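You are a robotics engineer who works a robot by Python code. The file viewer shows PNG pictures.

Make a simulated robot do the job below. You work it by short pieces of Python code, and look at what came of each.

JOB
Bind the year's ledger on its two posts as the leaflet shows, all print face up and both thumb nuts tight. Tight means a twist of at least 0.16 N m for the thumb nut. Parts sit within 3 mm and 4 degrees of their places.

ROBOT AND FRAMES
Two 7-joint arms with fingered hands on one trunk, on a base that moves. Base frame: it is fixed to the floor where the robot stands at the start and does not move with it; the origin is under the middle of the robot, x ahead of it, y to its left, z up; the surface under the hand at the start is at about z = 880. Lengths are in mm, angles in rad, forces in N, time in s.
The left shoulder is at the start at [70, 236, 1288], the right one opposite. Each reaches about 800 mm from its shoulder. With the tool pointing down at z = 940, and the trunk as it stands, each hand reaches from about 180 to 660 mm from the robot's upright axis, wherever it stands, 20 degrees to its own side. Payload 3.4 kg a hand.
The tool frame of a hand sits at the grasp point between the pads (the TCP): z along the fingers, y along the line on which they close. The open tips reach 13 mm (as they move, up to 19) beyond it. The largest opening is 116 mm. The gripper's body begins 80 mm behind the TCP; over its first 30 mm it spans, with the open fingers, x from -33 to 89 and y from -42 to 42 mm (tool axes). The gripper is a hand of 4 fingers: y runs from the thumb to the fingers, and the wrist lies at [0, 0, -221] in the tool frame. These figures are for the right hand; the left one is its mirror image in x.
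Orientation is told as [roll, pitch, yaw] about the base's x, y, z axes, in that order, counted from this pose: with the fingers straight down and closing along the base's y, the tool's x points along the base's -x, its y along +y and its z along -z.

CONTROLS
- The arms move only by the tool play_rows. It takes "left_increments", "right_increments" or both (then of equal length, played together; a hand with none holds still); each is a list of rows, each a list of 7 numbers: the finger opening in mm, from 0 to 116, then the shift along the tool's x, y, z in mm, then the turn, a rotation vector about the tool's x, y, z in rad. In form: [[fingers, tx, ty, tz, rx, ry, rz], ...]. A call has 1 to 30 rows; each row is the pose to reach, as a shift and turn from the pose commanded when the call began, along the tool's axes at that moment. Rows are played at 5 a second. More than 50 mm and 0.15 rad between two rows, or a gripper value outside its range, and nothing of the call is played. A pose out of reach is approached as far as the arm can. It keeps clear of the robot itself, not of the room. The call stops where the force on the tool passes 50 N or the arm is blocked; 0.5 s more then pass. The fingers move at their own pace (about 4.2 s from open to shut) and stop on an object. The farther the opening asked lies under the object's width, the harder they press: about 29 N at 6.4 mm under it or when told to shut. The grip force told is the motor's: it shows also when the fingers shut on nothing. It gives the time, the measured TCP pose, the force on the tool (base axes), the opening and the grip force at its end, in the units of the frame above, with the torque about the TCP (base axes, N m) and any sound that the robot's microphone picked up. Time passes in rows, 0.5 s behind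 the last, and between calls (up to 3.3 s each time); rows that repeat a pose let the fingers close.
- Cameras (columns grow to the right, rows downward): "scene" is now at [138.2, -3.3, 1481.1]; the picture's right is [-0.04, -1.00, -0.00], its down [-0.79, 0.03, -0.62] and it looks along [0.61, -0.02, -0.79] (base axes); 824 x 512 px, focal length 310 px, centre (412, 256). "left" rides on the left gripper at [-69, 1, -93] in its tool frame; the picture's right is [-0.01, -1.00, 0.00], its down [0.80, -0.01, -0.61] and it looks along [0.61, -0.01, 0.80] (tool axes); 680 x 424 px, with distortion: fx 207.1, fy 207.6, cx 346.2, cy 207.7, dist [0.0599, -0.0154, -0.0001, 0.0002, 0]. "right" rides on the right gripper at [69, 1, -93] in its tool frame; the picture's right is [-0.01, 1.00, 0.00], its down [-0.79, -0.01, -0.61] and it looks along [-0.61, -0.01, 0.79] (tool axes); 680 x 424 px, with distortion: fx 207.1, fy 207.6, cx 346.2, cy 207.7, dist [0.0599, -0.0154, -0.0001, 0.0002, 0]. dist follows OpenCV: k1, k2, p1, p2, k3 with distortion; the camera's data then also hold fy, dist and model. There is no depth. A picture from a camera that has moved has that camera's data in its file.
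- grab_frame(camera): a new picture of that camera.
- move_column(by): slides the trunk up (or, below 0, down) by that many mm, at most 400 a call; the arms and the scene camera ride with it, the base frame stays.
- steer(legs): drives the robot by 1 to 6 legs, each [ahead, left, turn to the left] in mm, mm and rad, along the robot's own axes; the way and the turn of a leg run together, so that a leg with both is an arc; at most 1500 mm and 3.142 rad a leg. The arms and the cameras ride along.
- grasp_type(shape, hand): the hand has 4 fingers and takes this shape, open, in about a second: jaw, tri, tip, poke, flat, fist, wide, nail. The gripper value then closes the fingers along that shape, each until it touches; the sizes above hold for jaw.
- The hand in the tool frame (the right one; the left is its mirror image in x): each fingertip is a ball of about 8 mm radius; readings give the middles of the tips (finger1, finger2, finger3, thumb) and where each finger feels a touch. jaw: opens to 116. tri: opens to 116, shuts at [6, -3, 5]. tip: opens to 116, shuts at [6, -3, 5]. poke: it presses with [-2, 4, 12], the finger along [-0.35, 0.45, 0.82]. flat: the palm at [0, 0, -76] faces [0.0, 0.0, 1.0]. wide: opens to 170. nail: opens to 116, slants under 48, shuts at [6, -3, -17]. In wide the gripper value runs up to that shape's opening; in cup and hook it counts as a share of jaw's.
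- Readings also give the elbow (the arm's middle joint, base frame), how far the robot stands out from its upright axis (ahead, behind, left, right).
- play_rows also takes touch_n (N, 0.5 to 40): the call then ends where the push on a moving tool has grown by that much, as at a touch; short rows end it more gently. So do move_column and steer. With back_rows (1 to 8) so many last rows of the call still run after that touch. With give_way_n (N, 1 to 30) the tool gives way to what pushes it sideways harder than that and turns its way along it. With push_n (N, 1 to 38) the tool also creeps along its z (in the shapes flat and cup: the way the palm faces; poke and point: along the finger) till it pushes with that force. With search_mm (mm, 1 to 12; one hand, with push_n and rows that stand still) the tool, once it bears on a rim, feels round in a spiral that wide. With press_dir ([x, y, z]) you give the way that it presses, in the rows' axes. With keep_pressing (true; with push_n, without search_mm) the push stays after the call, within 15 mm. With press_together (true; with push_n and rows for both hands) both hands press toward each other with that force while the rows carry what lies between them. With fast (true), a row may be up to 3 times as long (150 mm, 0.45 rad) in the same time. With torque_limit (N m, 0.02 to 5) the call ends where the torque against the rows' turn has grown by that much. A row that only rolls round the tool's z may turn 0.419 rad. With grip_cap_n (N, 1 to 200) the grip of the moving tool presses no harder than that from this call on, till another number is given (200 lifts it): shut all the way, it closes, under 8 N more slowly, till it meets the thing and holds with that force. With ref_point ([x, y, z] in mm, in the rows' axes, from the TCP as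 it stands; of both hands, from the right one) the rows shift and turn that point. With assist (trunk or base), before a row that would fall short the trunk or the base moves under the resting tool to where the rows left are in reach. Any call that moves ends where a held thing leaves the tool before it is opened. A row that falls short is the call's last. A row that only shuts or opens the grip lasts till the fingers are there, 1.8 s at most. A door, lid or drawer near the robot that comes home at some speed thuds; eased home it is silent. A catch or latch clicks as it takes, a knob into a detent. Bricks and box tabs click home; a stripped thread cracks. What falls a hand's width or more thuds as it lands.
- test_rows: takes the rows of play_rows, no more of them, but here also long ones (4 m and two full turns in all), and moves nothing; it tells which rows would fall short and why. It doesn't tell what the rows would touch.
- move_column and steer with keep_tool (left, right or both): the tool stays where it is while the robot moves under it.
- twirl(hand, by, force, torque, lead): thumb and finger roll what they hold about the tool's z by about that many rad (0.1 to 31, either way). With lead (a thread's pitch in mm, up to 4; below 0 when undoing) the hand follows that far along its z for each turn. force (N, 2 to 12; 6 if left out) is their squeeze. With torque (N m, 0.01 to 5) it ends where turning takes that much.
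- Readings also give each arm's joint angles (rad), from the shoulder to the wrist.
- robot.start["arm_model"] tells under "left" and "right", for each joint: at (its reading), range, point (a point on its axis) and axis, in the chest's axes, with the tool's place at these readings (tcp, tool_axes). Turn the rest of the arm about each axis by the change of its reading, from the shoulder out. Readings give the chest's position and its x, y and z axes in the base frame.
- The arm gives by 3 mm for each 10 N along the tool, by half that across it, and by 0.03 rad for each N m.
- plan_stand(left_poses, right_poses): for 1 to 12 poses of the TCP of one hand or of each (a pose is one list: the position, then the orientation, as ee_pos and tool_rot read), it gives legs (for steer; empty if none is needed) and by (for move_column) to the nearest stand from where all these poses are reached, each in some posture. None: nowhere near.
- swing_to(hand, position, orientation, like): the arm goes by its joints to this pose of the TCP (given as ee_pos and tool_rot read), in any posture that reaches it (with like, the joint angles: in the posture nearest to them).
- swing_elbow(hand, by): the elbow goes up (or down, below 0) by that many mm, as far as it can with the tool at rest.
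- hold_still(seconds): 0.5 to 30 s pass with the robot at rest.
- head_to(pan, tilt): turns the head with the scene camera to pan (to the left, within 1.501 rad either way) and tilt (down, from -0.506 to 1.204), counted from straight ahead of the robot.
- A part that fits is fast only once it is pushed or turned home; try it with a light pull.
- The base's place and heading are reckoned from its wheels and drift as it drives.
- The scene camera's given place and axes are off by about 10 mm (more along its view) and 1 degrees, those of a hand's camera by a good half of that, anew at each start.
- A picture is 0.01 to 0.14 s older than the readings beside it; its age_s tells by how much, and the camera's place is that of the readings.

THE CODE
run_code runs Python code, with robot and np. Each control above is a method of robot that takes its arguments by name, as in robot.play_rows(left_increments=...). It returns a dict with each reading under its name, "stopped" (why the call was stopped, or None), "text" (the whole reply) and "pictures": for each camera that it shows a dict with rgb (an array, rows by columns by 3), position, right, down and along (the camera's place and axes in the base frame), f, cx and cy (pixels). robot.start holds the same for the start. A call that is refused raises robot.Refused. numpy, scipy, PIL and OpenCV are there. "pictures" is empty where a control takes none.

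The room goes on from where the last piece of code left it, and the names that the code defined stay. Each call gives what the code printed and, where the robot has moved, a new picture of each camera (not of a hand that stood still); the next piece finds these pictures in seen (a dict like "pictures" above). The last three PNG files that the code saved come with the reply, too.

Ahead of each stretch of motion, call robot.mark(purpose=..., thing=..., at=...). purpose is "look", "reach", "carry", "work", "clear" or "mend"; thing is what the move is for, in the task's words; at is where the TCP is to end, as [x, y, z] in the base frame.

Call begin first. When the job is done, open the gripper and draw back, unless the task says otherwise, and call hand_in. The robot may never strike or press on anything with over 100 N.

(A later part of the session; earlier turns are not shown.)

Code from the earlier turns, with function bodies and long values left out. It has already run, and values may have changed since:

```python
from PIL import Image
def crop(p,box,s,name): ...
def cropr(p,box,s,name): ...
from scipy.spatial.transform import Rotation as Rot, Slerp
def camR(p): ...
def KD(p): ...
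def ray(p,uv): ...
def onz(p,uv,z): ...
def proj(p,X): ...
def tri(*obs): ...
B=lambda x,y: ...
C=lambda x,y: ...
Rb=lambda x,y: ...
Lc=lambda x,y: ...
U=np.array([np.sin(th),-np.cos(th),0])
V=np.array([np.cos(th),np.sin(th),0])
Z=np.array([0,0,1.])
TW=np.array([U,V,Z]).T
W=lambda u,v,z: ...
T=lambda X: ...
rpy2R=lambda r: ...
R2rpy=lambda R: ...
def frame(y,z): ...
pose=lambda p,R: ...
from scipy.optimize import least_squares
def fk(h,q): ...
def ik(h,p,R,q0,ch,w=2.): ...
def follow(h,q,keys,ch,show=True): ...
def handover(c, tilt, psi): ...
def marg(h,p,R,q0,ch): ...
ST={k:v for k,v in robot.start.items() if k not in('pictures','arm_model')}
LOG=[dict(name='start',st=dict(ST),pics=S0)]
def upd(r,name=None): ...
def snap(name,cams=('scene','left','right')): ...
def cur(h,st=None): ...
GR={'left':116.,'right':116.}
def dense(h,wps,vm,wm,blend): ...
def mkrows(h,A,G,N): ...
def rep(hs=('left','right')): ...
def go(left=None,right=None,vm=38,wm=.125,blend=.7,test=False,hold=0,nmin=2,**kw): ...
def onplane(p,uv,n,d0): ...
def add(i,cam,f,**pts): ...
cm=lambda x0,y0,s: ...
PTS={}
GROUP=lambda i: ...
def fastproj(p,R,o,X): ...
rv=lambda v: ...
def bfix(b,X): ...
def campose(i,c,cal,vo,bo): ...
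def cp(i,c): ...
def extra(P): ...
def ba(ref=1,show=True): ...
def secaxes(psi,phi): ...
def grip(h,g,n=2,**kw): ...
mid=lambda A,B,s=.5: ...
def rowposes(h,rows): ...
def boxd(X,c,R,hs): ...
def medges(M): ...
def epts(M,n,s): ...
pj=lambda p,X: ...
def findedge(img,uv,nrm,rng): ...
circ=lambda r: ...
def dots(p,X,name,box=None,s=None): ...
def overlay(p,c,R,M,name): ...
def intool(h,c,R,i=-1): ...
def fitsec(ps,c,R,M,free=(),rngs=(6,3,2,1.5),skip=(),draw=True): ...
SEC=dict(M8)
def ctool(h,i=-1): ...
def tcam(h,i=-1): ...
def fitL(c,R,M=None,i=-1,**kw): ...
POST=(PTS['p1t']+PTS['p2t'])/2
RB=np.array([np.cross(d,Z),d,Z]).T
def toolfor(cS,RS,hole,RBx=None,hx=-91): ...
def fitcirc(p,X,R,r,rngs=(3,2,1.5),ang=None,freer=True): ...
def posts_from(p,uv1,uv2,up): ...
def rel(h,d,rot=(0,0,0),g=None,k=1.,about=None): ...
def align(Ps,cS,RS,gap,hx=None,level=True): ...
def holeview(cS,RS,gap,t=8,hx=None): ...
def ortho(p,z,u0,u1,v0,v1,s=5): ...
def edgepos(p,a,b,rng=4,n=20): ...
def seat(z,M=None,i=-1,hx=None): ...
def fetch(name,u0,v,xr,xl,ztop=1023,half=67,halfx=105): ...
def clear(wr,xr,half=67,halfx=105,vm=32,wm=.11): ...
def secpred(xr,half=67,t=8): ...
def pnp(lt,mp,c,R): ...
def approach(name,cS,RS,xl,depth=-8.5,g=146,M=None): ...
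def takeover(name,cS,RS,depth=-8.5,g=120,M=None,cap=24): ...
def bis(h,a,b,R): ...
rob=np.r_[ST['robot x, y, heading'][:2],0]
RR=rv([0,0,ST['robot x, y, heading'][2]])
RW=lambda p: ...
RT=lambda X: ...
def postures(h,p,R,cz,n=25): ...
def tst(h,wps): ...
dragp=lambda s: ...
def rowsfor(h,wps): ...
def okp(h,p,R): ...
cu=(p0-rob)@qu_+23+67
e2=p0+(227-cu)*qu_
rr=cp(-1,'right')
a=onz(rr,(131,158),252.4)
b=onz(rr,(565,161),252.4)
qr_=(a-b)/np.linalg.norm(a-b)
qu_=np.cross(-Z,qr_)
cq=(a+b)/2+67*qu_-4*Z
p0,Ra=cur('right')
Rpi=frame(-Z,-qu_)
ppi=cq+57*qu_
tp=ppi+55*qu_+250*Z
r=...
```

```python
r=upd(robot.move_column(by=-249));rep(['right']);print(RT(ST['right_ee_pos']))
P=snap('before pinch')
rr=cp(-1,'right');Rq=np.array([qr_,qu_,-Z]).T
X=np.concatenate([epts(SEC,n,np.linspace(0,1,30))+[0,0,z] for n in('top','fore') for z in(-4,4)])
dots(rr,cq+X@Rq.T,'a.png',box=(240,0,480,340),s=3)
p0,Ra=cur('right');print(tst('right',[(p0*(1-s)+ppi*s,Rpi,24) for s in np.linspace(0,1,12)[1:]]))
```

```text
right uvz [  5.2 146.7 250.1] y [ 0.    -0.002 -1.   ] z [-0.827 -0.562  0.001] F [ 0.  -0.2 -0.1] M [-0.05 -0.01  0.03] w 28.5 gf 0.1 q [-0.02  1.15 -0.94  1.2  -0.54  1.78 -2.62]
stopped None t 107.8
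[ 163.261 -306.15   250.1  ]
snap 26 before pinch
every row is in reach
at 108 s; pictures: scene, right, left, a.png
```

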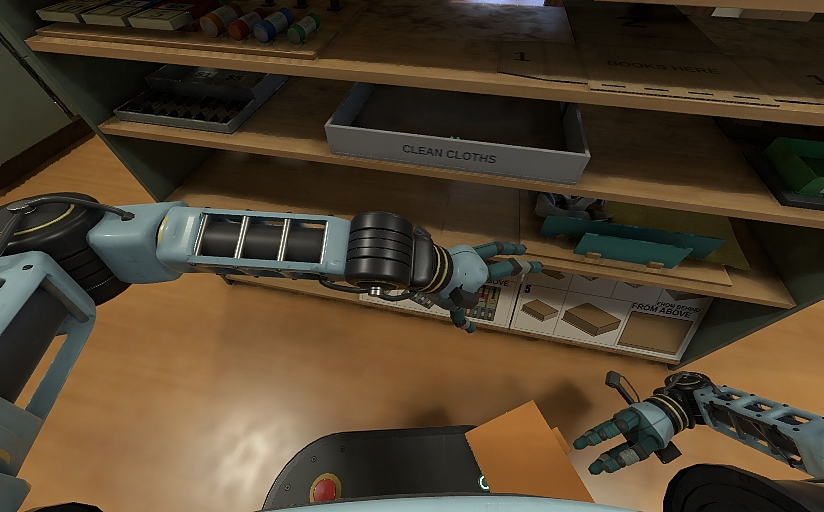

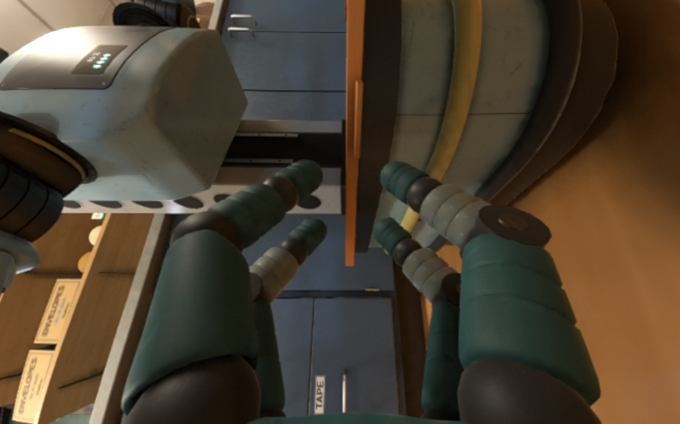

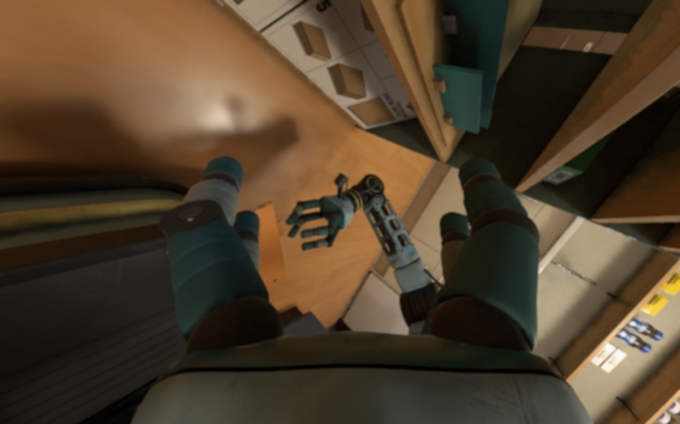

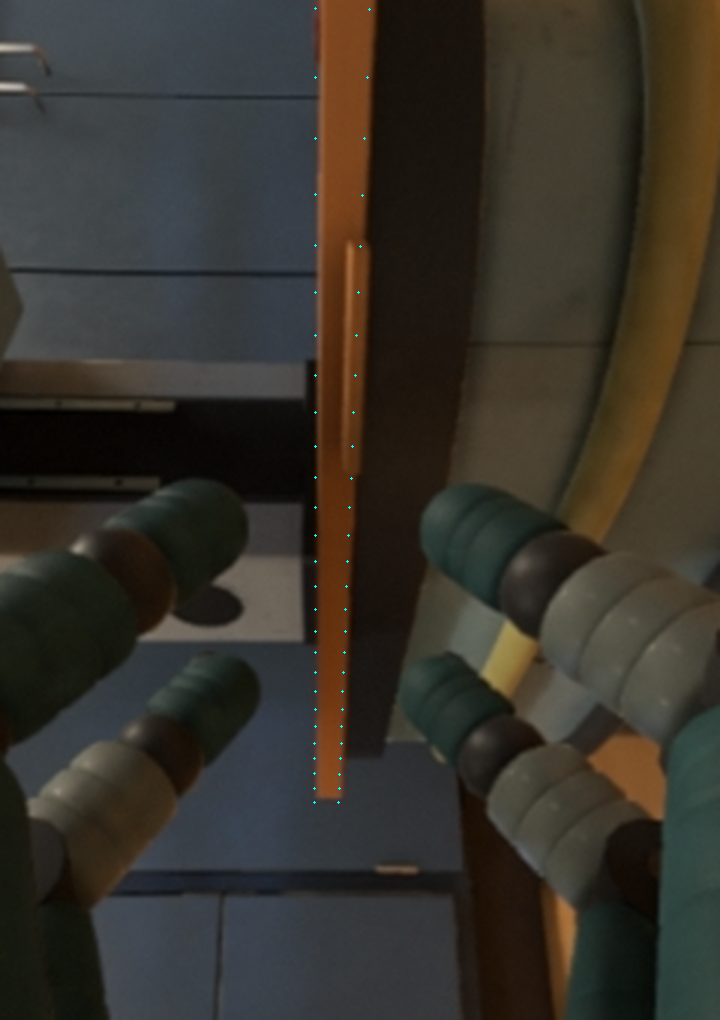

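```python
r=go(right=[(ppi-1.5*qu_,Rpi,22)],vm=10);print(RT(ST['right_ee_pos']),r.get('right_touch'))
r=grip('right',0)
assert r.get('right_touch') and all(x is not None for x in r['right_touch'])
r=go(right=[rel('right',(0,0,50))],vm=12)
P=snap('Q3 lifted')
```

```text
right uvz [-42.3 113.8 248.7] y [-0.002 -0.003 -1.   ] z [-0.827 -0.563  0.003] F [ 0.2 -0.5 -0.4] M [-0.04 -0.01  0.03] w 22.2 gf 0.1 q [-0.1   1.17 -0.94  1.41 -0.53  1.59 -2.59]
stopped None t 110.0
[ 143.641 -251.812  248.7  ] None
right uvz [-42.6 113.9 248.6] y [-0.001 -0.001 -1.   ] z [-0.827 -0.562  0.001] F [-1.2 -1.1 -0.1] M [0.05 0.03 0.04] w 4.6 gf 29.2 q [-0.1   1.17 -0.94  1.41 -0.53  1.59 -2.6 ]
stopped None t 111.8
{'right_fingertips': [[19.0, 8.9, 4.6], [-19.4, 7.4, 3.6], [-18.8, -9.1, 3.5], [18.9, -9.2, 4.1]], 'right_touch': [[19.2, 3.3, 4.2], [-18.7, 4.4, 3.6], [-19.4, -3.7, 3.5], [19.0, -3.4, 4.4]]}
right uvz [-42.7 114.5 296.7] y [ 0.003  0.001 -1.   ] z [-0.828 -0.561 -0.003] F [-0.6  0.9 -1.4] M [ 0.07 -0.12  0.03] w 4.6 gf 28.5 q [-0.17  1.36 -0.91  1.64 -0.43  1.52 -2.59]
stopped None t 113.6
snap 27 Q3 lifted
at 114 s; pictures: scene, right
```

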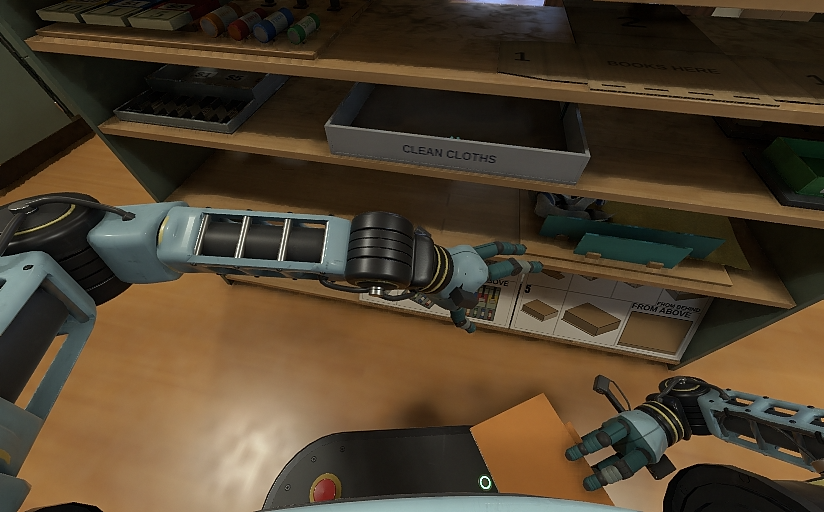

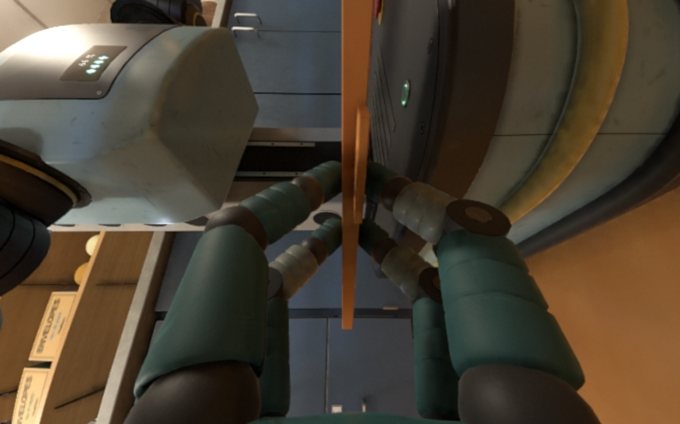

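```python
robot.mark(purpose='mend',thing='section Q3',at=list(cur('right')[0]+643*Z))
r=upd(robot.move_column(by=400));r=upd(robot.move_column(by=243));rep();print(ST['chest position'])
r=upd(robot.grasp_type(shape='jaw',hand='left'));GR['left']=116
def hov(c,tilt,psi=90):
    t,ps=np.radians([tilt,psi]);eu=RR@np.array([np.cos(ps),-np.sin(ps),0]);er=np.cos(t)*np.cross(eu,Z)-np.sin(t)*Z;en=np.cross(er,eu)
    return RW(c),er,eu,en
ch=(np.array(ST['chest position']),np.array(ST['chest axes']).T)
for c_,t_ in[([400,-50,1110],25),([400,-50,1110],45)]:
    HC,er,eu,en=hov(c_,t_);RRh=frame(en,-eu);RLh=frame(en,eu)
    Rm=frame(-RR[:,0],-eu)
    wr=[(RW([300,-190,1060]),Rm,0),(HC+57*eu,RRh,0)];wl=[(HC+20*er-125*eu,RLh,28)]
    follow('right',np.array(ST['right_joint angles']),[('via',*wr[0][:2]),('ho',*wr[1][:2])],ch)
    follow('left',np.array(ST['left_joint angles']),[('pre',*wl[0][:2])],ch)
    go(left=wl,test=True);go(right=wr,test=True)
```

```text
left uvz [-201.2  300.1 1078.6] y [-0.525 -0.444 -0.726] z [ 0.64   0.357 -0.68 ] F [-0.1  0.6 -0.4] M [ 0.03 -0.   -0.02] w 118.4 gf 0.0 q [ 1.4   0.41 -1.62  2.09 -2.14  0.79  0.66]
right uvz [-41.7 115.4 938.9] y [ 0.001 -0.    -1.   ] z [-0.828 -0.561 -0.001] F [-0.2  0.3 -1.5] M [ 0.05 -0.08  0.01] w 4.6 gf 29.2 q [-0.16  1.36 -0.92  1.63 -0.43  1.52 -2.59]
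stopped None t 122.8
[-24.9, 262.3, 1288.8]
right via [ 0.1   1.52 -0.85  1.96 -0.04  1.15 -0.74] err 0.0 0.0 elbow [ 221.  125. 1255.]
right ho [ 0.58  1.17 -0.98  1.87 -0.27  0.96  0.85] err 0.0 0.0 elbow [ 178.  177. 1190.]
left pre [ 0.67  1.19 -1.16  1.95 -0.2   0.84  0.76] err 0.0 0.0 elbow [-751.  -60. 1197.]
23 rows; every row is in reach
left fingertips at the last pose, as now bent (base frame): [[312.0, 338.0, 1153.0], [346.0, 338.0, 1169.0], [402.0, 338.0, 1049.0], [369.0, 338.0, 1034.0]]
25 rows; every row is in reach
right fingertips at the last pose, as now bent (base frame): [[353.0, 165.0, 1111.0], [388.0, 165.0, 1127.0], [395.0, 165.0, 1112.0], [360.0, 165.0, 1096.0]]
right via [ 0.1   1.52 -0.85  1.96 -0.04  1.15 -0.74] err 0.0 0.0 elbow [ 221.  125. 1255.]
right ho [ 0.55  1.17 -0.94  1.87 -0.29  0.96  0.52] err 0.0 0.0 elbow [ 177.  175. 1187.]
left pre [ 0.63  1.16 -1.11  1.93 -0.24  0.85  0.43] err 0.0 0.0 elbow [-748.  -59. 1189.]
21 rows; every row is in reach
left fingertips at the last pose, as now bent (base frame): [[301.0, 338.0, 1129.0], [328.0, 338.0, 1155.0], [421.0, 338.0, 1062.0], [395.0, 338.0, 1036.0]]
22 rows; every row is in reach
right fingertips at the last pose, as now bent (base frame): [[355.0, 165.0, 1104.0], [382.0, 165.0, 1131.0], [394.0, 165.0, 1119.0], [367.0, 165.0, 1092.0]]
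at 124 s; pictures: scene, right, left
```

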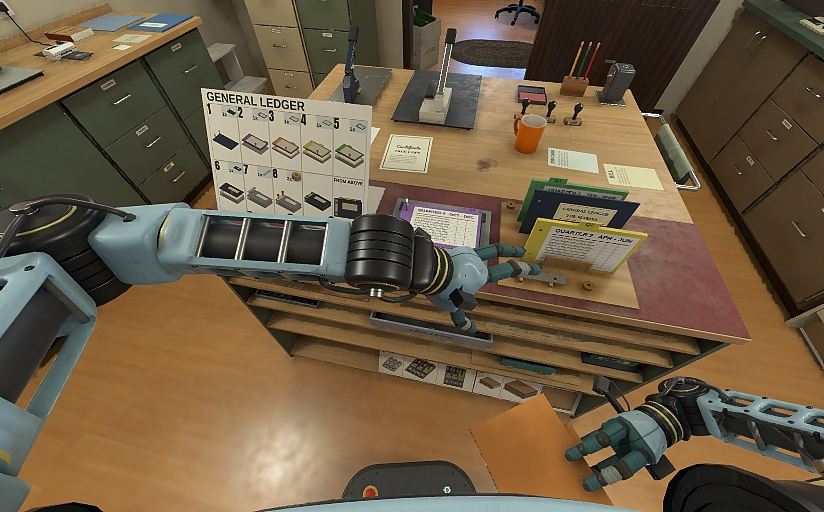

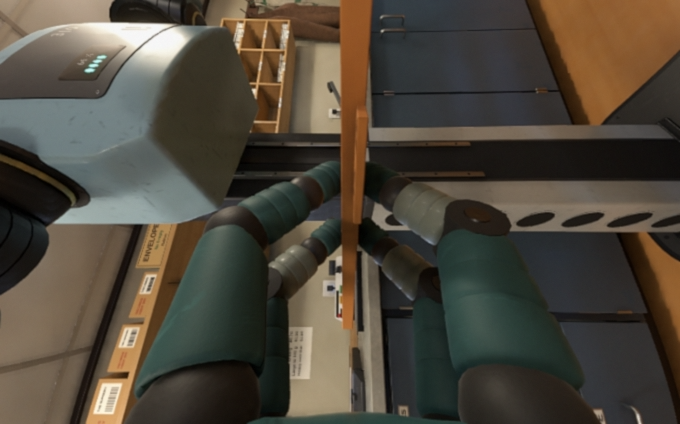

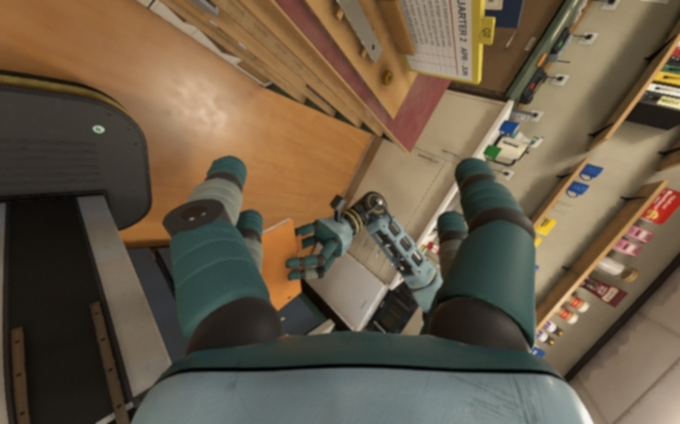

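```python
HO=([400,-50,1130],35)
HC,er,eu,en=hov(*HO);RRh=frame(en,-eu);RLh=frame(en,eu)
wr=[(RW([300,-200,1060]),Rm,0),(HC+57*eu,RRh,0)];pl=HC+20*er-115*eu;wl=[(pl,RLh,28),(pl,RLh,28,.008)]
Al,Gl=dense('left',wl,38,.125,.7);Ar,Gr=dense('right',wr,38,.125,.7);ds=[]
for (a,Ra),(b,Rb_) in zip(rowposes('left',mkrows('left',Al,Gl,26)),rowposes('right',mkrows('right',Ar,Gr,26))):
    X=a+np.array([[x,y,5] for x in(-19,19) for y in(-66,-22,22,66)]+[[-80,0,-93]])@Ra.T
    ds.append(round(boxd(X,b+Rb_@[0,0,57],Rb_,np.array([105,4,67])).min()-10))
print(ds);assert min(ds)>25
robot.mark(purpose='mend',thing='section Q3',at=list(wr[-1][0]+[230,0,0]))
r=go(left=wl,right=wr)
```

```text
[130, 126, 122, 121, 123, 121, 121, 121, 118, 114, 108, 103, 98, 95, 93, 92, 91, 92, 91, 83, 73, 63, 53, 44, 38, 37]
left uvz [-413.   265.2 1116.6] y [ 0.149 -0.556  0.817] z [ 0.966  0.258 -0.001] F [0.  0.  0.2] M [0.   0.02 0.  ] w 27.0 gf 0.0 q [ 0.69  1.2  -1.13  2.01 -0.22  0.8   0.64]
right uvz [-248.   322.1 1132.6] y [ 0.145 -0.553  0.82 ] z [-0.968 -0.252  0.001] F [ 0.3  0.4 -1.6] M [ 0.03 -0.11  0.02] w 4.6 gf 29.1 q [ 0.52  1.21 -0.87  1.95 -0.29  0.93  0.75]
stopped None t 130.5
at 130 s; pictures: scene, right, left
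```

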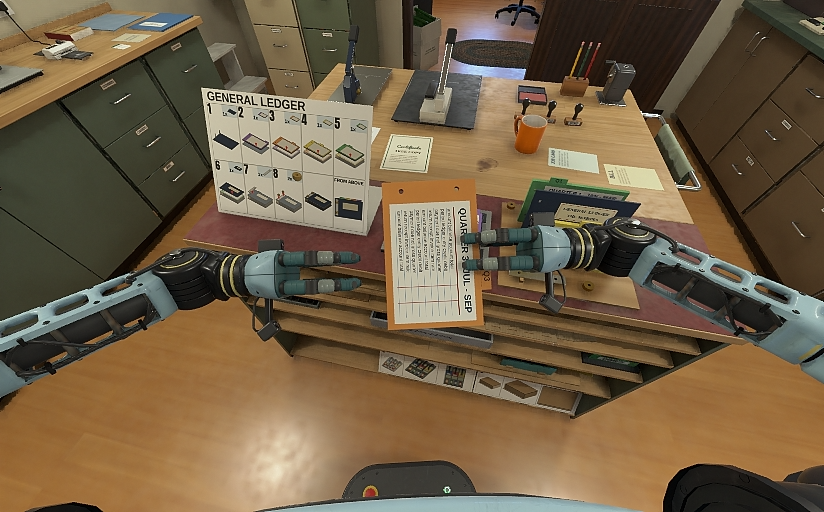

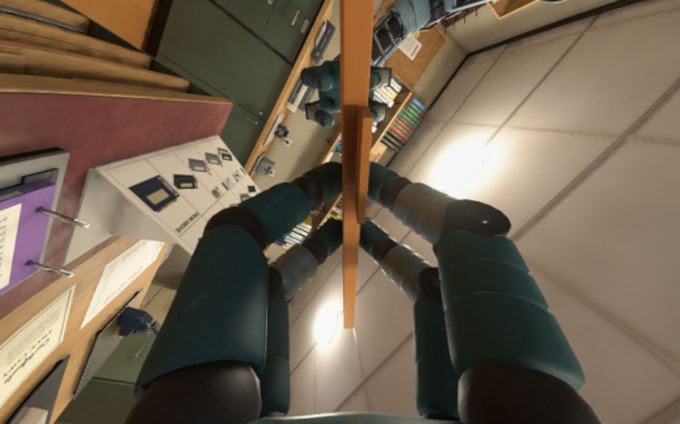

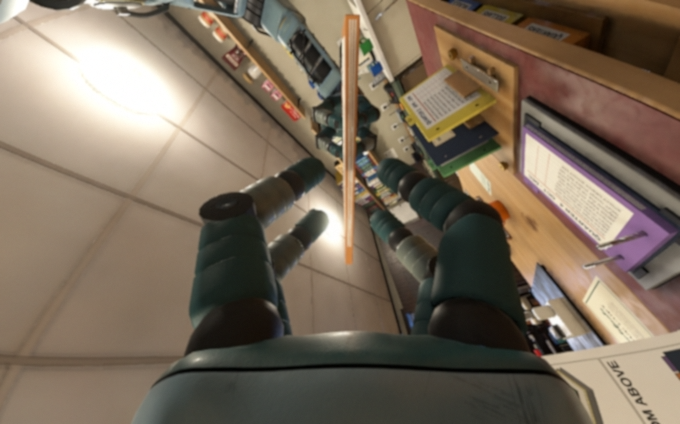

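```python
r=upd(robot.steer(legs=[[226,0,0]]));print(ST['robot x, y, heading'],ST['stopped']);rep()
P=snap('back at desk');NB=len(LOG)-1
rob=np.r_[ST['robot x, y, heading'][:2],0];RR=rv([0,0,ST['robot x, y, heading'][2]])
HC,er,eu,en=hov(*HO);RRh=frame(en,-eu);RLh=frame(en,eu)
NR=np.array([[1,0,0],[0,0,1],[0,-1,0.]])
p,R=cur('right');cW,RWs,_=fitsec([cp(-1,'scene')],p+R@[0,2,56],R@rv([.03,0,0])@NR,SEC,rngs=(4,3,2,1.5),skip=('spine','top','fore','bot'));intool('right',cW,RWs)
p,R=ctool('left');print('in left',R.T@(cW-p),R.T@RWs)
X=np.concatenate([epts(SEC,n,np.linspace(0,1,30))+[0,0,z] for n in('bot',) for z in(0,-8)])
dots(cp(-1,'left'),cW+X@RWs.T,'a.png',box=(280,0,420,280),s=3.5)
dots(cp(-1,'scene'),np.array([PTS[n] for n in PTS]),'b.png',box=(360,220,740,440),s=3.5)
```

```text
[202.8, 267.8, 0.011] None
left uvz [-472.8  488.4 1117. ] y [ 0.149 -0.555  0.819] z [0.966 0.259 0.   ] F [0.3 0.7 0.8] M [-0.01  0.02  0.01] w 27.0 gf 0.1 q [ 0.69  1.19 -1.13  2.01 -0.22  0.8   0.64]
right uvz [-310.1  547.4 1131.9] y [ 0.146 -0.553  0.82 ] z [-0.967 -0.254  0.001] F [-0.5 -0.1 -2.4] M [ 0.03 -0.08  0.  ] w 4.6 gf 29.3 q [ 0.52  1.21 -0.87  1.95 -0.29  0.93  0.75]
stopped None t 132.8
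snap 28 back at desk
0Ls:50/-0.02 0Lt:42/0.02 0Lf:50/-0.02 0Lb:50/0.03
right face centre in tool [ 0.97  2.26 53.27] rot deg [1.9  0.37 0.57]
in left [ 18.951   5.334 119.176] [[-1.     0.     0.013]
 [ 0.013  0.036  0.999]
 [-0.     0.999 -0.036]]
at 133 s; pictures: scene, right, left, fit0.png, a.png, b.png
```

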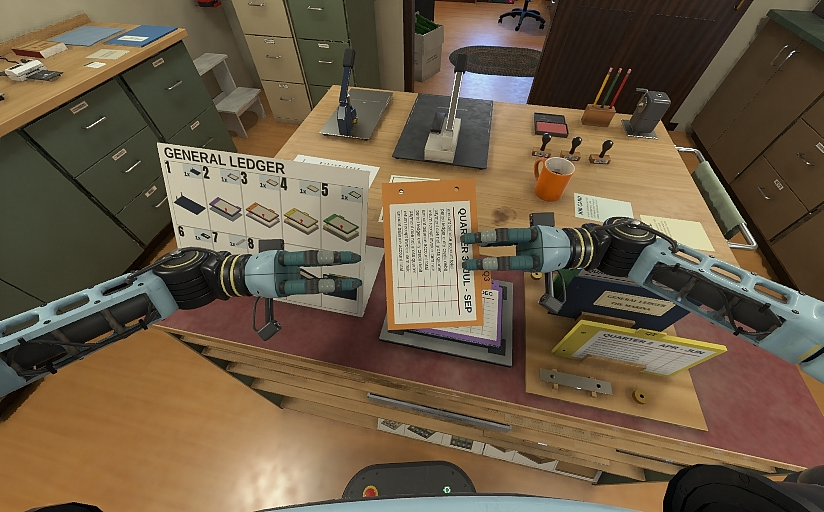

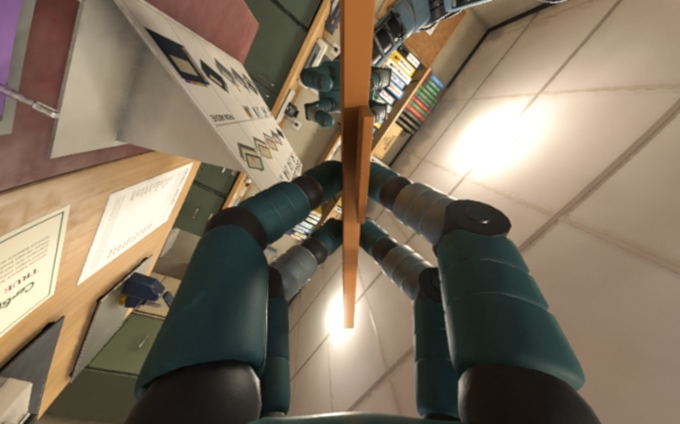

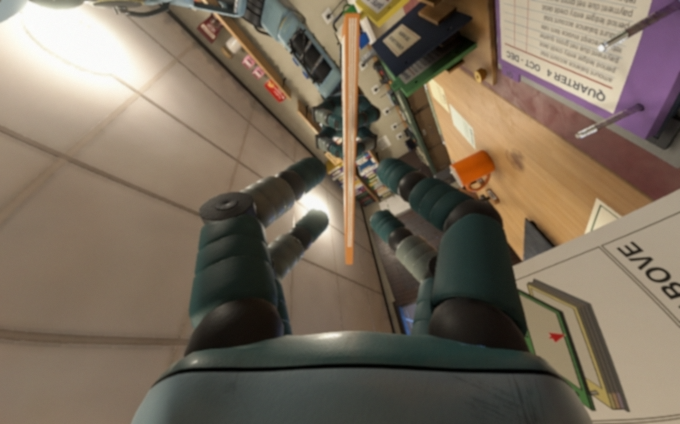

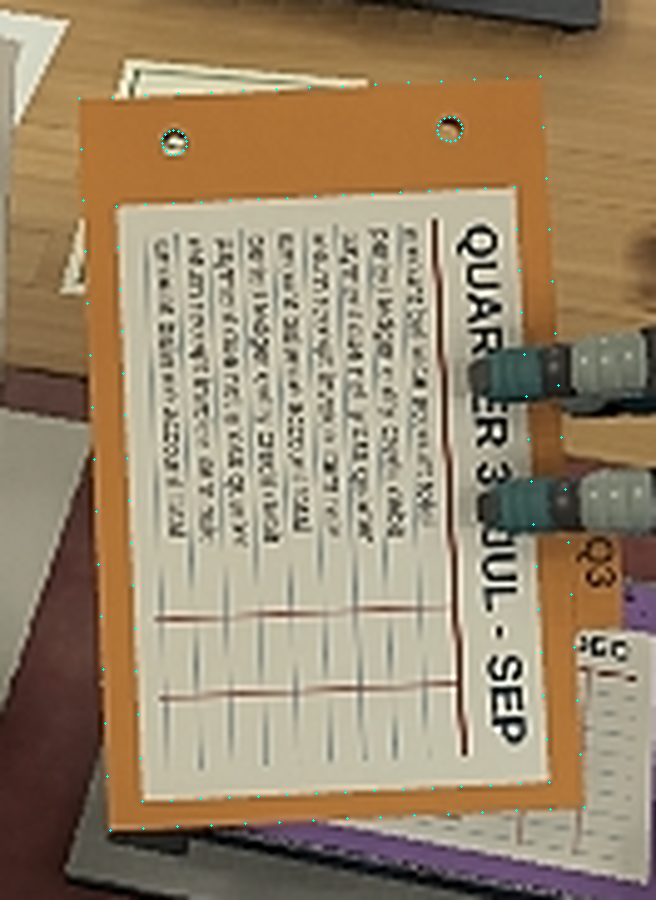

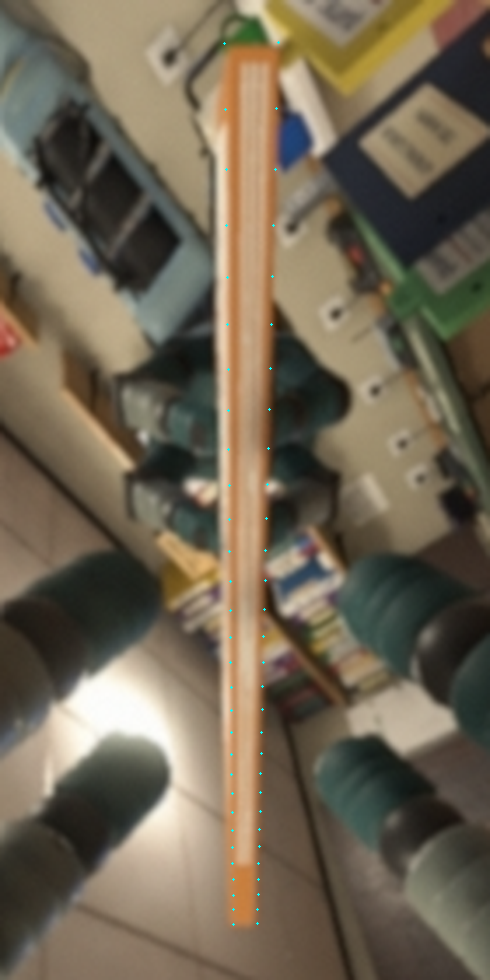

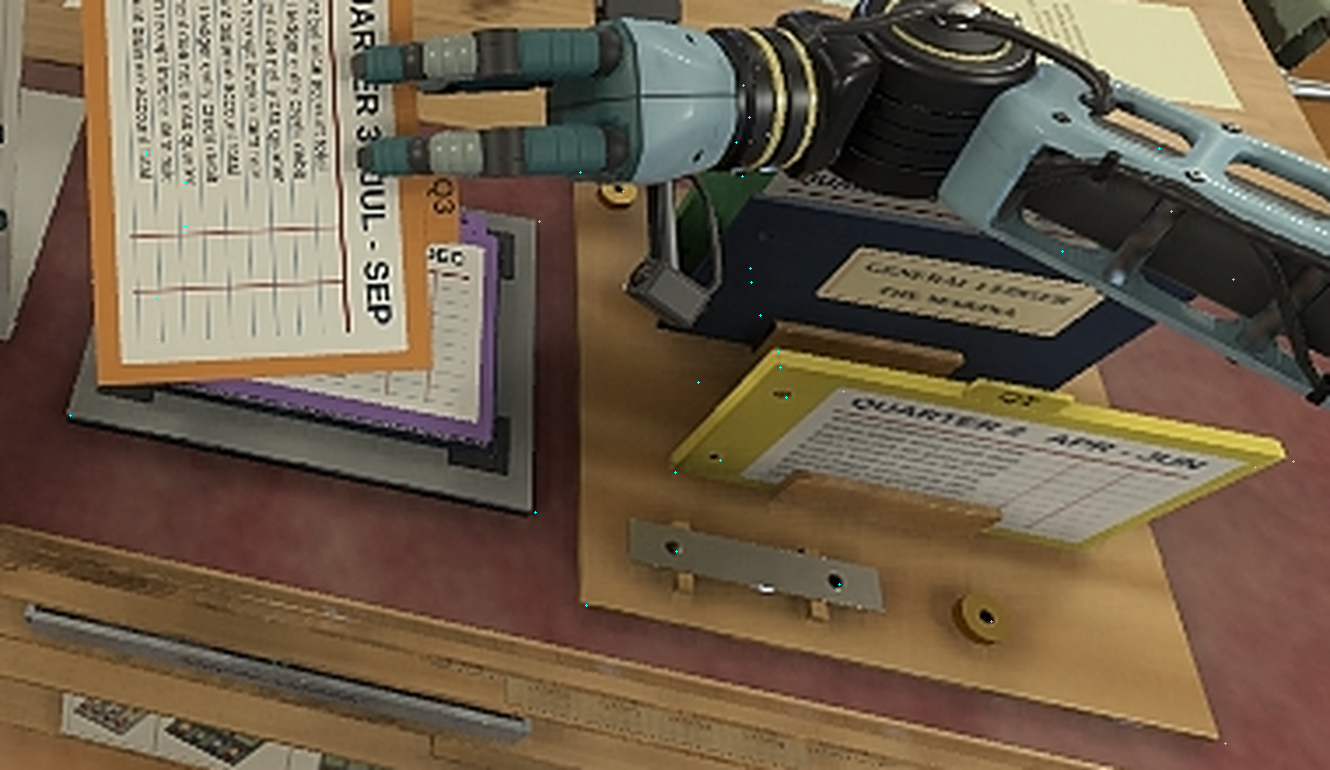

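```python
def reloc(obs,i=-1):
    global POST,RB
    x=least_squares(lambda b:np.concatenate([pj(cp(i,c),bfix(b,PTS[n]))[0]-uv for c,n,uv in obs]),np.zeros(3),x_scale=[1,1,.002],loss='soft_l1');print('offset',x.x,'res',x.fun.round(1))
    for n in PTS:PTS[n]=bfix(x.x,PTS[n])
    POST=(PTS['p1t']+PTS['p2t'])/2;RB=rv([0,0,x.x[2]])@RB;print('posts',T(POST),T(RB[:,1]));return x.x
PTS0={k:v.copy() for k,v in PTS.items()}
f=cm(360,220,3.5)
b_=reloc([('scene',n,f(*xy)) for n,xy in dict(nut1=(987,616),barh1=(673,547),barh2=(835,581),brdNL=(581,600),brdNR=(1218,739),yh1=(780,394),yh2=(714,457),jNL=(67,411),jNR=(531,509),jFR=(535,219),nut2=(618,189)).items()]+[('left','p1t',(602.5,48)),('left','p2t',(577,136)),('right','p2t',(57,115))])
for n in('yTL','yTR','gTL','gTR','cTR'):print(n,T(PTS[n]))
def pinchL(name,cW,RWs,xl,half=67,t=8,deep=14,dy=0):
    Rt=frame(RWs[:,2],RWs[:,1]);tp=cW+RWs@[xl,-half+deep-5,-t/2+dy]
    robot.mark(purpose='reach',thing=name+' (handover to the left hand)',at=list(tp))
    go(left=[(tp,Rt,20)],vm=14)
    r=grip('left',0,grip_cap_n=200);rep(['right']);return r
r=pinchL('section Q3',cW,RWs,20,dy=.4)
P=snap('both hold Q3')
```

```text
offset [1.414 1.25  0.002] res [-0.4  0.3 -0.3  0.1 -0.3 -0.   0.4  0.5  0.4 -0.2  0.4  0.1  0.4  0.1  0.1  0.7  0.   0.2  0.1  0.1  0.2 -0.1 -0.8  0.   0.6 -0.4  4.6  2.7]
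posts [-409.201  582.193  945.935] [0.002 1.    0.   ]
yTL [-113.021  525.945 1022.881]
yTR [  96.852  526.012 1022.891]
gTL [-120.341  655.221 1022.844]
gTR [  88.885  654.926 1022.9  ]
cTR [  99.448  614.326 1029.03 ]
left uvz [-413.1  503.5 1118.5] y [ 0.115 -0.554  0.825] z [0.969 0.244 0.029] F [ 0.1 -0.5 -1.2] M [-0.01 -0.   -0.03] w 20.4 gf 0.0 q [ 0.73  1.01 -1.18  2.   -0.29  0.67  0.7 ]
stopped None t 134.7
left uvz [-412.6  503.7 1118.7] y [ 0.114 -0.556  0.824] z [0.97  0.243 0.03 ] F [ 0.2  1.1 -0.1] M [0.08 0.01 0.  ] w 4.1 gf 28.6 q [ 0.73  1.01 -1.18  2.   -0.3   0.67  0.7 ]
stopped None t 136.2
{'left_fingertips': [[-18.8, 9.6, 4.2], [19.3, 10.2, 3.8], [19.1, -7.3, 3.3], [-18.3, -8.3, 4.0]], 'left_touch': [[-19.1, 4.6, 4.6], [19.0, 5.1, 4.5], [18.5, -2.7, 4.5], [-18.2, -2.6, 4.7]]}
right uvz [-309.2  544.5 1131.4] y [ 0.146 -0.551  0.821] z [-0.968 -0.252  0.003] F [-0.6 -0.5 -0.5] M [-0.05 -0.06 -0.01] w 4.7 gf 28.6 q [ 0.52  1.21 -0.87  1.95 -0.29  0.93  0.75]
stopped None t 136.2
snap 29 both hold Q3
at 136 s; pictures: scene, left
```

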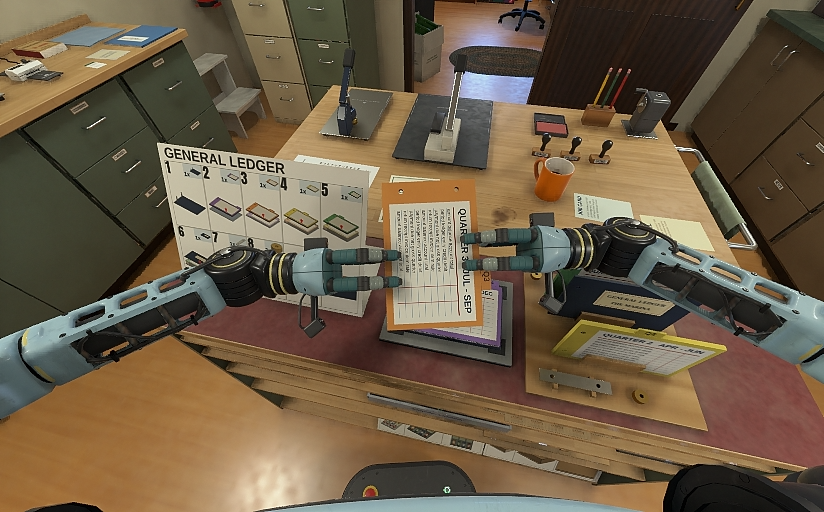

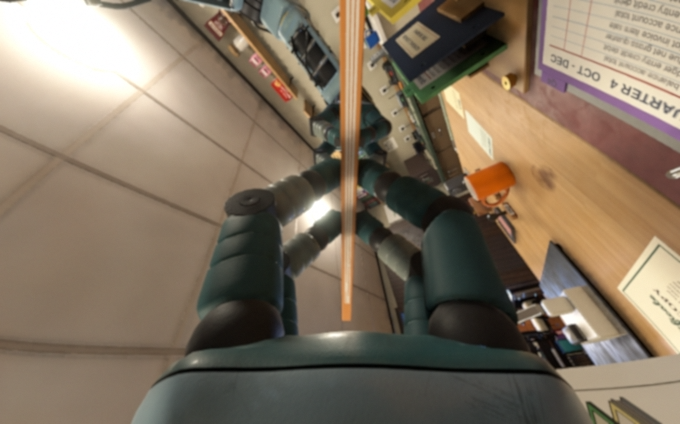

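```python
robot.mark(purpose='clear',thing='section Q3',at=list(cur('right')[0]+45*eu))
r=grip('right',20,n=1);rep(['left'])
P=snap('Q3 in left')
OUT=('spine','top','fore','bot');NP=np.array([[-1,0,0],[0,0,1],[0,1,0.]])
def inleft(cW,RWs,M=None,ps=None,skip=OUT,**kw):
    cW,RWs,_=fitsec(ps or [cp(-1,'scene')],cW,RWs,M or SEC,rngs=(4,3,2,1.5),skip=skip,**kw)
    p,R=ctool('left');p2,R2=cur('left');p=(p+p2)/2;R=mid(R,R2);c,Q=R.T@(cW-p),R.T@RWs
    print('in left',c.round(1),np.degrees(Rot.from_matrix(Q@NP.T).as_rotvec()).round(2));return c,Q
cS,RS=inleft(cW,RWs,draw=False)
def tilted(roll,pitch):return RB@rv([-np.radians(pitch),0,0])@rv([0,-np.radians(roll),0])
be=np.radians(10);RLK=frame(-V,-np.sin(be)*U-np.cos(be)*Z);PLK=POST+W(-11,0,75)
tp,Rt=toolfor(cS,RS,POST+31*U+17*Z,tilted(2.5,1))
pl0,pr0=cur('left')[0],cur('right')[0]
wl=[(pl0-15*eu,None,0,.15),(tp+25*Z,Rt,0),(tp,Rt,0,.4),(tp,Rt,0,.02)]
wr=[(pr0+45*eu,None,20,.5),(pr0+55*eu+45*Z,mid(RRh,RLK,.25),20,.6),(PLK+W(20,0,110),mid(RRh,RLK,.85),20),(PLK,RLK,20,.7)]
def pairclear(wl,wr,cS,RS,hs=(105,82,4),N=28):
    Al,Gl=dense('left',wl,38,.125,.7);Ar,Gr=dense('right',wr,38,.125,.7);ds=[];lf=[]
    HP=np.array([[x,y,z] for x in(-19,19) for y,z in((-18,5),(18,5),(-41,-40),(41,-40),(-33,-90),(33,-90))]+[[80,0,-93]])
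    for (a,Ra),(b,Rb_) in zip(rowposes('left',mkrows('left',Al,Gl,N)),rowposes('right',mkrows('right',Ar,Gr,N))):
        c,R=a+Ra@cS,Ra@RS;ds.append(round(boxd(b+HP@Rb_.T,c-4*R[:,2],R,np.array(hs)).min()-9))
        K=(c+np.array([[x,y,0] for x in(-108,108) for y in(-70,70)])@R.T)@TW;lf.append((K[:,0].min(),K[:,0].max()))
    print(ds,'u range',np.min(lf).round(),np.max(lf).round());return ds
pairclear(wl,wr,cS,RS);go(left=wl,right=wr,test=True)
```

```text
right uvz [-309.   544.7 1131.8] y [ 0.148 -0.553  0.82 ] z [-0.968 -0.253  0.004] F [-0.8 -0.6 -0.8] M [ 0.04  0.01 -0.01] w 21.3 gf 0.0 q [ 0.51  1.21 -0.86  1.95 -0.29  0.93  0.75]
stopped None t 137.5
{'right_fingertips': [[19.6, 17.7, 3.9], [-19.4, 18.1, 5.2], [-19.2, -19.2, 5.1], [19.0, -18.1, 3.3]]}
left uvz [-413.   503.5 1118.2] y [ 0.115 -0.553  0.825] z [0.97  0.243 0.027] F [ 1.3  0.  -0.1] M [-0.04  0.08 -0.03] w 4.1 gf 29.0 q [ 0.73  1.01 -1.18  2.   -0.3   0.67  0.7 ]
stopped None t 137.5
snap 30 Q3 in left
0Ls:50/-0.01 0Lt:41/0.05 0Lf:50/-0.02 0Lb:42/0.03
in left [18.9  2.6 57.6] [ 2.59 -0.35 -0.9 ]
[0, 0, 0, 7, 12, 11, 12, 22, 36, 50, 62, 69, 72, 75, 78, 82, 87, 93, 101, 110, 116, 115, 107, 93, 75, 57, 46, 42] u range -466.0 -179.0
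22 rows; every row is in reach
left fingertips at the last pose, as now bent (base frame): [[573.0, 110.0, 974.0], [583.0, 146.0, 972.0], [583.0, 146.0, 955.0], [574.0, 109.0, 957.0]]
right fingertips at the last pose, as now bent (base frame): [[647.0, 249.0, 1013.0], [657.0, 285.0, 1019.0], [692.0, 276.0, 1019.0], [682.0, 240.0, 1013.0]]
at 137 s; pictures: scene, right
```

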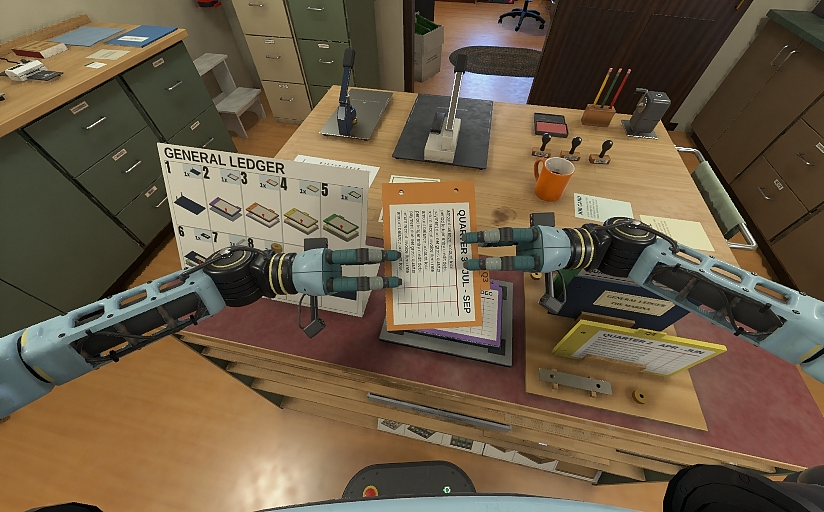

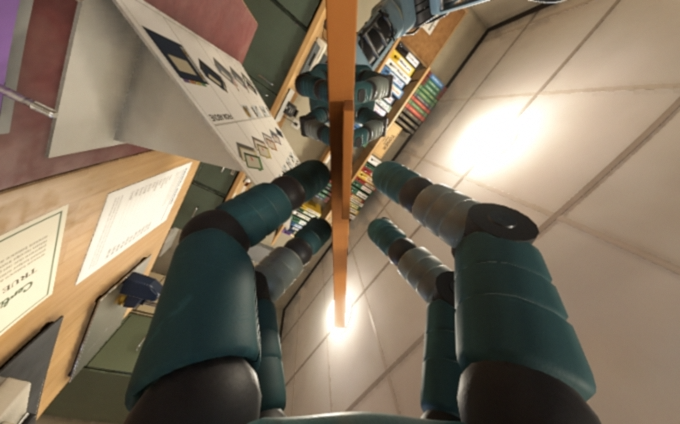

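```python
def tobeside(name,cS,RS,Rsec,gap=17,hx=-91):
    tp,Rt=toolfor(cS,RS,POST+31*U+gap*Z,Rsec,hx);pl0,pr0=cur('left')[0],cur('right')[0]
    wl=[(pl0-25*eu,None,0,.22),(tp+25*Z,Rt,0),(tp,Rt,0,.4),(tp,Rt,0,.02)]
    wr=[(pr0+55*eu,None,20,.55),(pr0+65*eu+45*Z,mid(RRh,RLK,.25),20,.6),(PLK+W(20,0,110),mid(RRh,RLK,.85),20),(PLK,RLK,20,.7)]
    ds=pairclear(wl,wr,cS,RS);assert min(ds[4:])>18
    robot.mark(purpose='carry',thing=name,at=list(tp))
    go(left=wl,right=wr);print(T(ST['left_elbow']),T(ST['right_elbow']),ST.get('left_touch'))
    P=snap(name+' beside posts');crop(P['right'],(230,0,470,190),5,'a.png');return P
P=tobeside('section Q3',cS,RS,tilted(2.5,1))
```

```text
[0, 0, 2, 18, 30, 32, 28, 29, 37, 49, 61, 69, 72, 75, 77, 81, 86, 92, 100, 109, 115, 115, 107, 93, 76, 57, 46, 42] u range -474.0 -179.0
left uvz [-267.4  524.7  961.8] y [-0.034 -0.029  0.999] z [-0.008  1.     0.029] F [-0.3 -0.5 -0.8] M [-0.08 -0.02  0.01] w 4.3 gf 29.5 q [-0.24 -0.1  -1.07  1.46  1.16  0.85 -1.34]
right uvz [-420.3  583.  1020.9] y [-0.004 -1.     0.   ] z [-0.173  0.001 -0.985] F [ 0.2 -0.7  0.3] M [-0.    0.02 -0.02] w 21.3 gf 0.1 q [ 1.31  0.41 -1.41  1.67 -1.8   1.48  1.49]
stopped None t 143.3
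[-492.085  109.875 1018.6  ] [ -83.273  528.598 1221.9  ] [[-19.1, 5.5, 4.5], [19.4, 5.6, 4.2], [18.2, -3.2, 3.6], [-19.0, -2.9, 4.4]]
snap 31 section Q3 beside posts
at 143 s; pictures: scene, right, left, a.png
```

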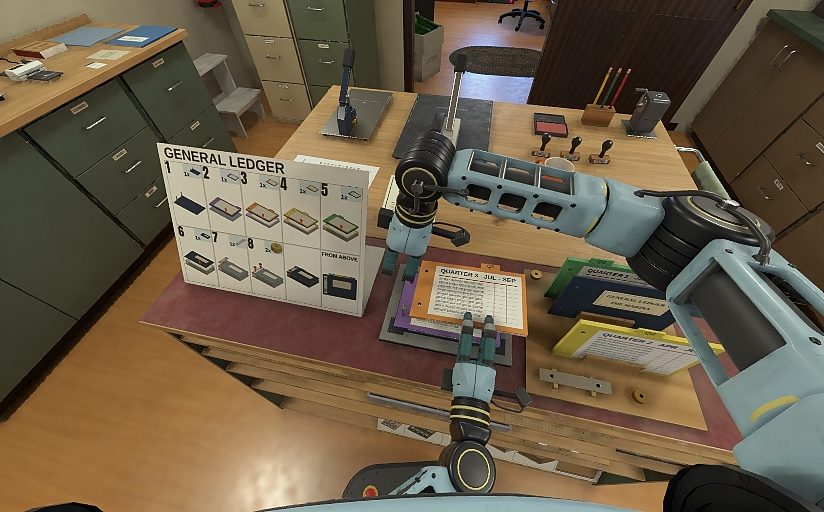

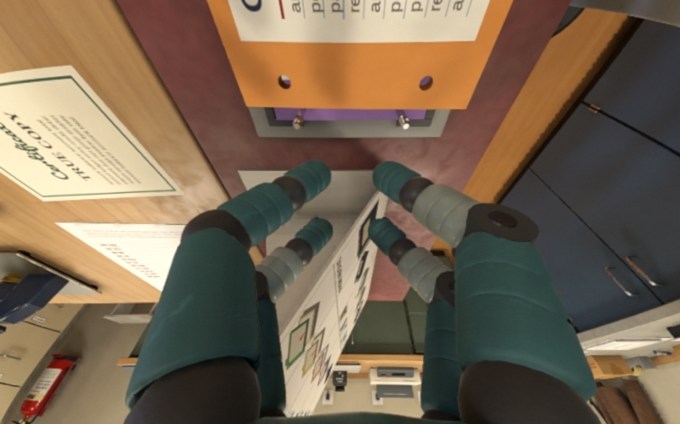

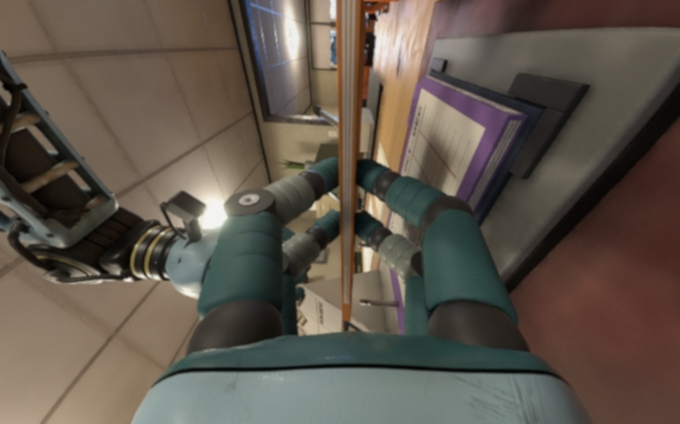

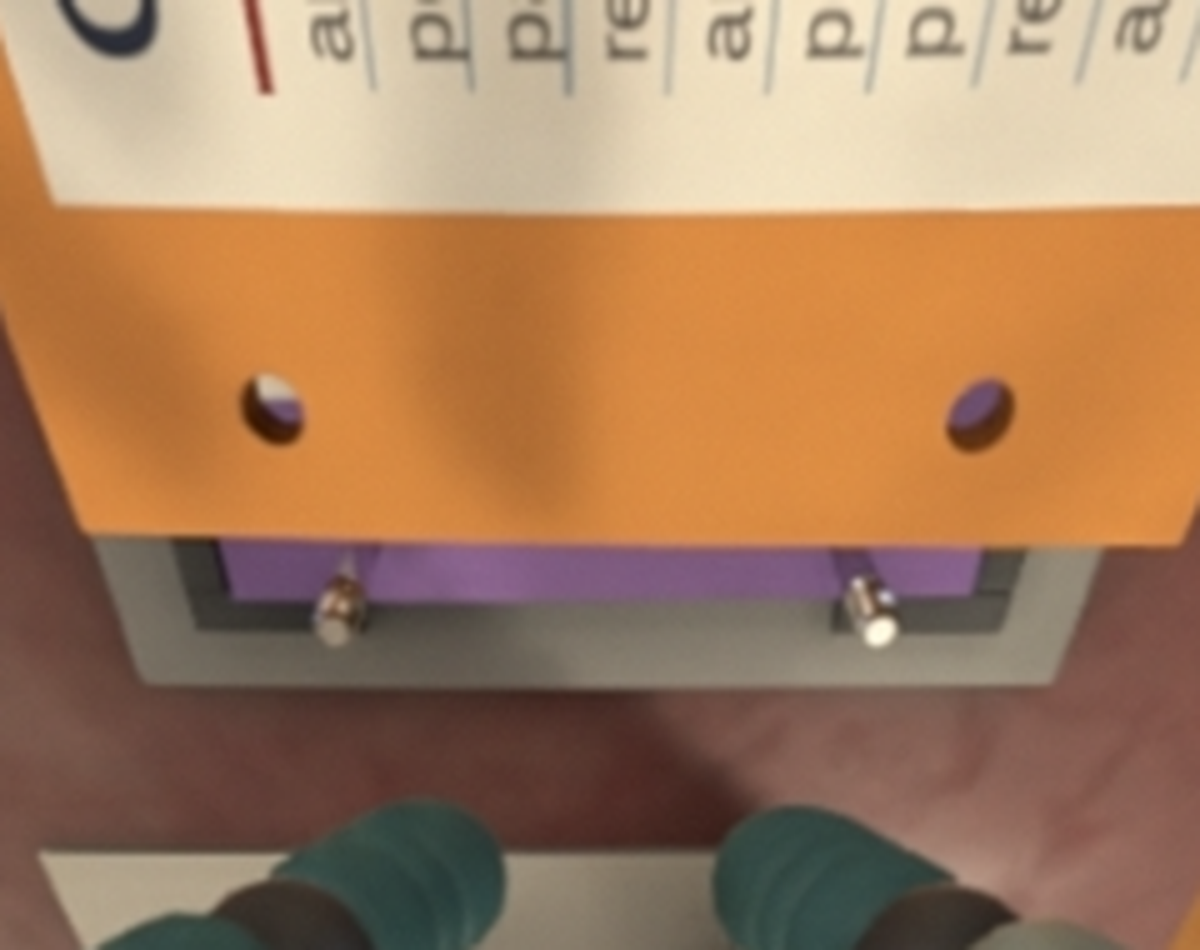

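```python
def measure(cS,RS,M=None,posts=None,hr=3.5,skipS=OUT):
    "holes (print face) and post tips in the frame of the right camera's picture"
    M=M or SEC;rr=cp(-1,'right');p,R=cur('left')
    c1,R1,_=fitsec([cp(-1,'scene')],p+R@cS,R@RS,M,rngs=(3,2,1.5),skip=skipS,draw=False)
    c2,R2,_=fitsec([rr],c1,R1,M,rngs=(7,4,2,1.5),skip=('fore','Lf'),draw=False)
    for n,c,Q in(('kin',p+R@cS,R@RS),('scene',c1,R1),('right',c2,R2)):print(n,T(c+Q@[M['hx'],0,0]).round(1),np.degrees(Rot.from_matrix(RB.T@Q).as_rotvec()).round(2))
    Hs=[fitcirc(rr,c2+R2@[M['hx'],y,0],R2,hr,rngs=(2,1.5,1.2)) for y in(-40,40)];print([(((X-c2)@R2).round(2),round(r_,2),n) for X,r_,n in Hs])
    H=posts_from(rr,*pj(rr,np.array([h[0] for h in Hs])),R2[:,2]);print('holes',T(H[0]).round(2),T(H[1]).round(2))
    return H,R2
def postfit(uv1,uv2):
    rr=cp(-1,'right');Ps=posts_from(rr,uv1,uv2,Z);print('posts',T(Ps[0]).round(2),T(Ps[1]).round(2));ims=[]
    for X in Ps:
        u,v=pj(rr,X)[0].round().astype(int);dots(rr,np.concatenate([X+circ(2.1),X-Z+circ(3)]),'tmp.png',box=(u-14,v-16,u+14,v+12),s=20);ims.append(np.array(Image.open('tmp.png')))
    import os;os.remove('tmp.png');Image.fromarray(np.hstack(ims[::-1])).save('posts.png');return Ps
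f=cm(230,0,5);H,R2=measure(cS,RS);Ps=postfit(f(879,630),f(335,630))
crop(LOG[-1]['pics']['left'],(320,260,420,345),10,'a.png')
```

```text
0Ls:50/-0.00 0Lt:50/-0.01 0Lf:50/0.00 0Lb:44/-0.01
0spine:50/-0.02 0top:7/0.13 0bot:7/0.13 0Ls:50/0.02 0Lt:0/-0.73
kin [-377.5  582.   960.9] [-0.9  -2.85  0.12]
scene [-377.   579.8  961.2] [-2.76 -1.99  0.51]
right [-377.   580.9  961.3] [-2.57 -3.75  0.49]
[(array([-90.86, -39.8 ,   0.  ]), np.float64(3.54), 49), (array([-90.73,  39.94,  -0.  ]), np.float64(3.5), 47)]
holes [-376.98  541.    962.67] [-377.29  620.92  959.07]
posts [-409.44  541.84  945.31] [-409.36  621.84  945.31]
at 143 s; pictures: posts.png, a.png
```

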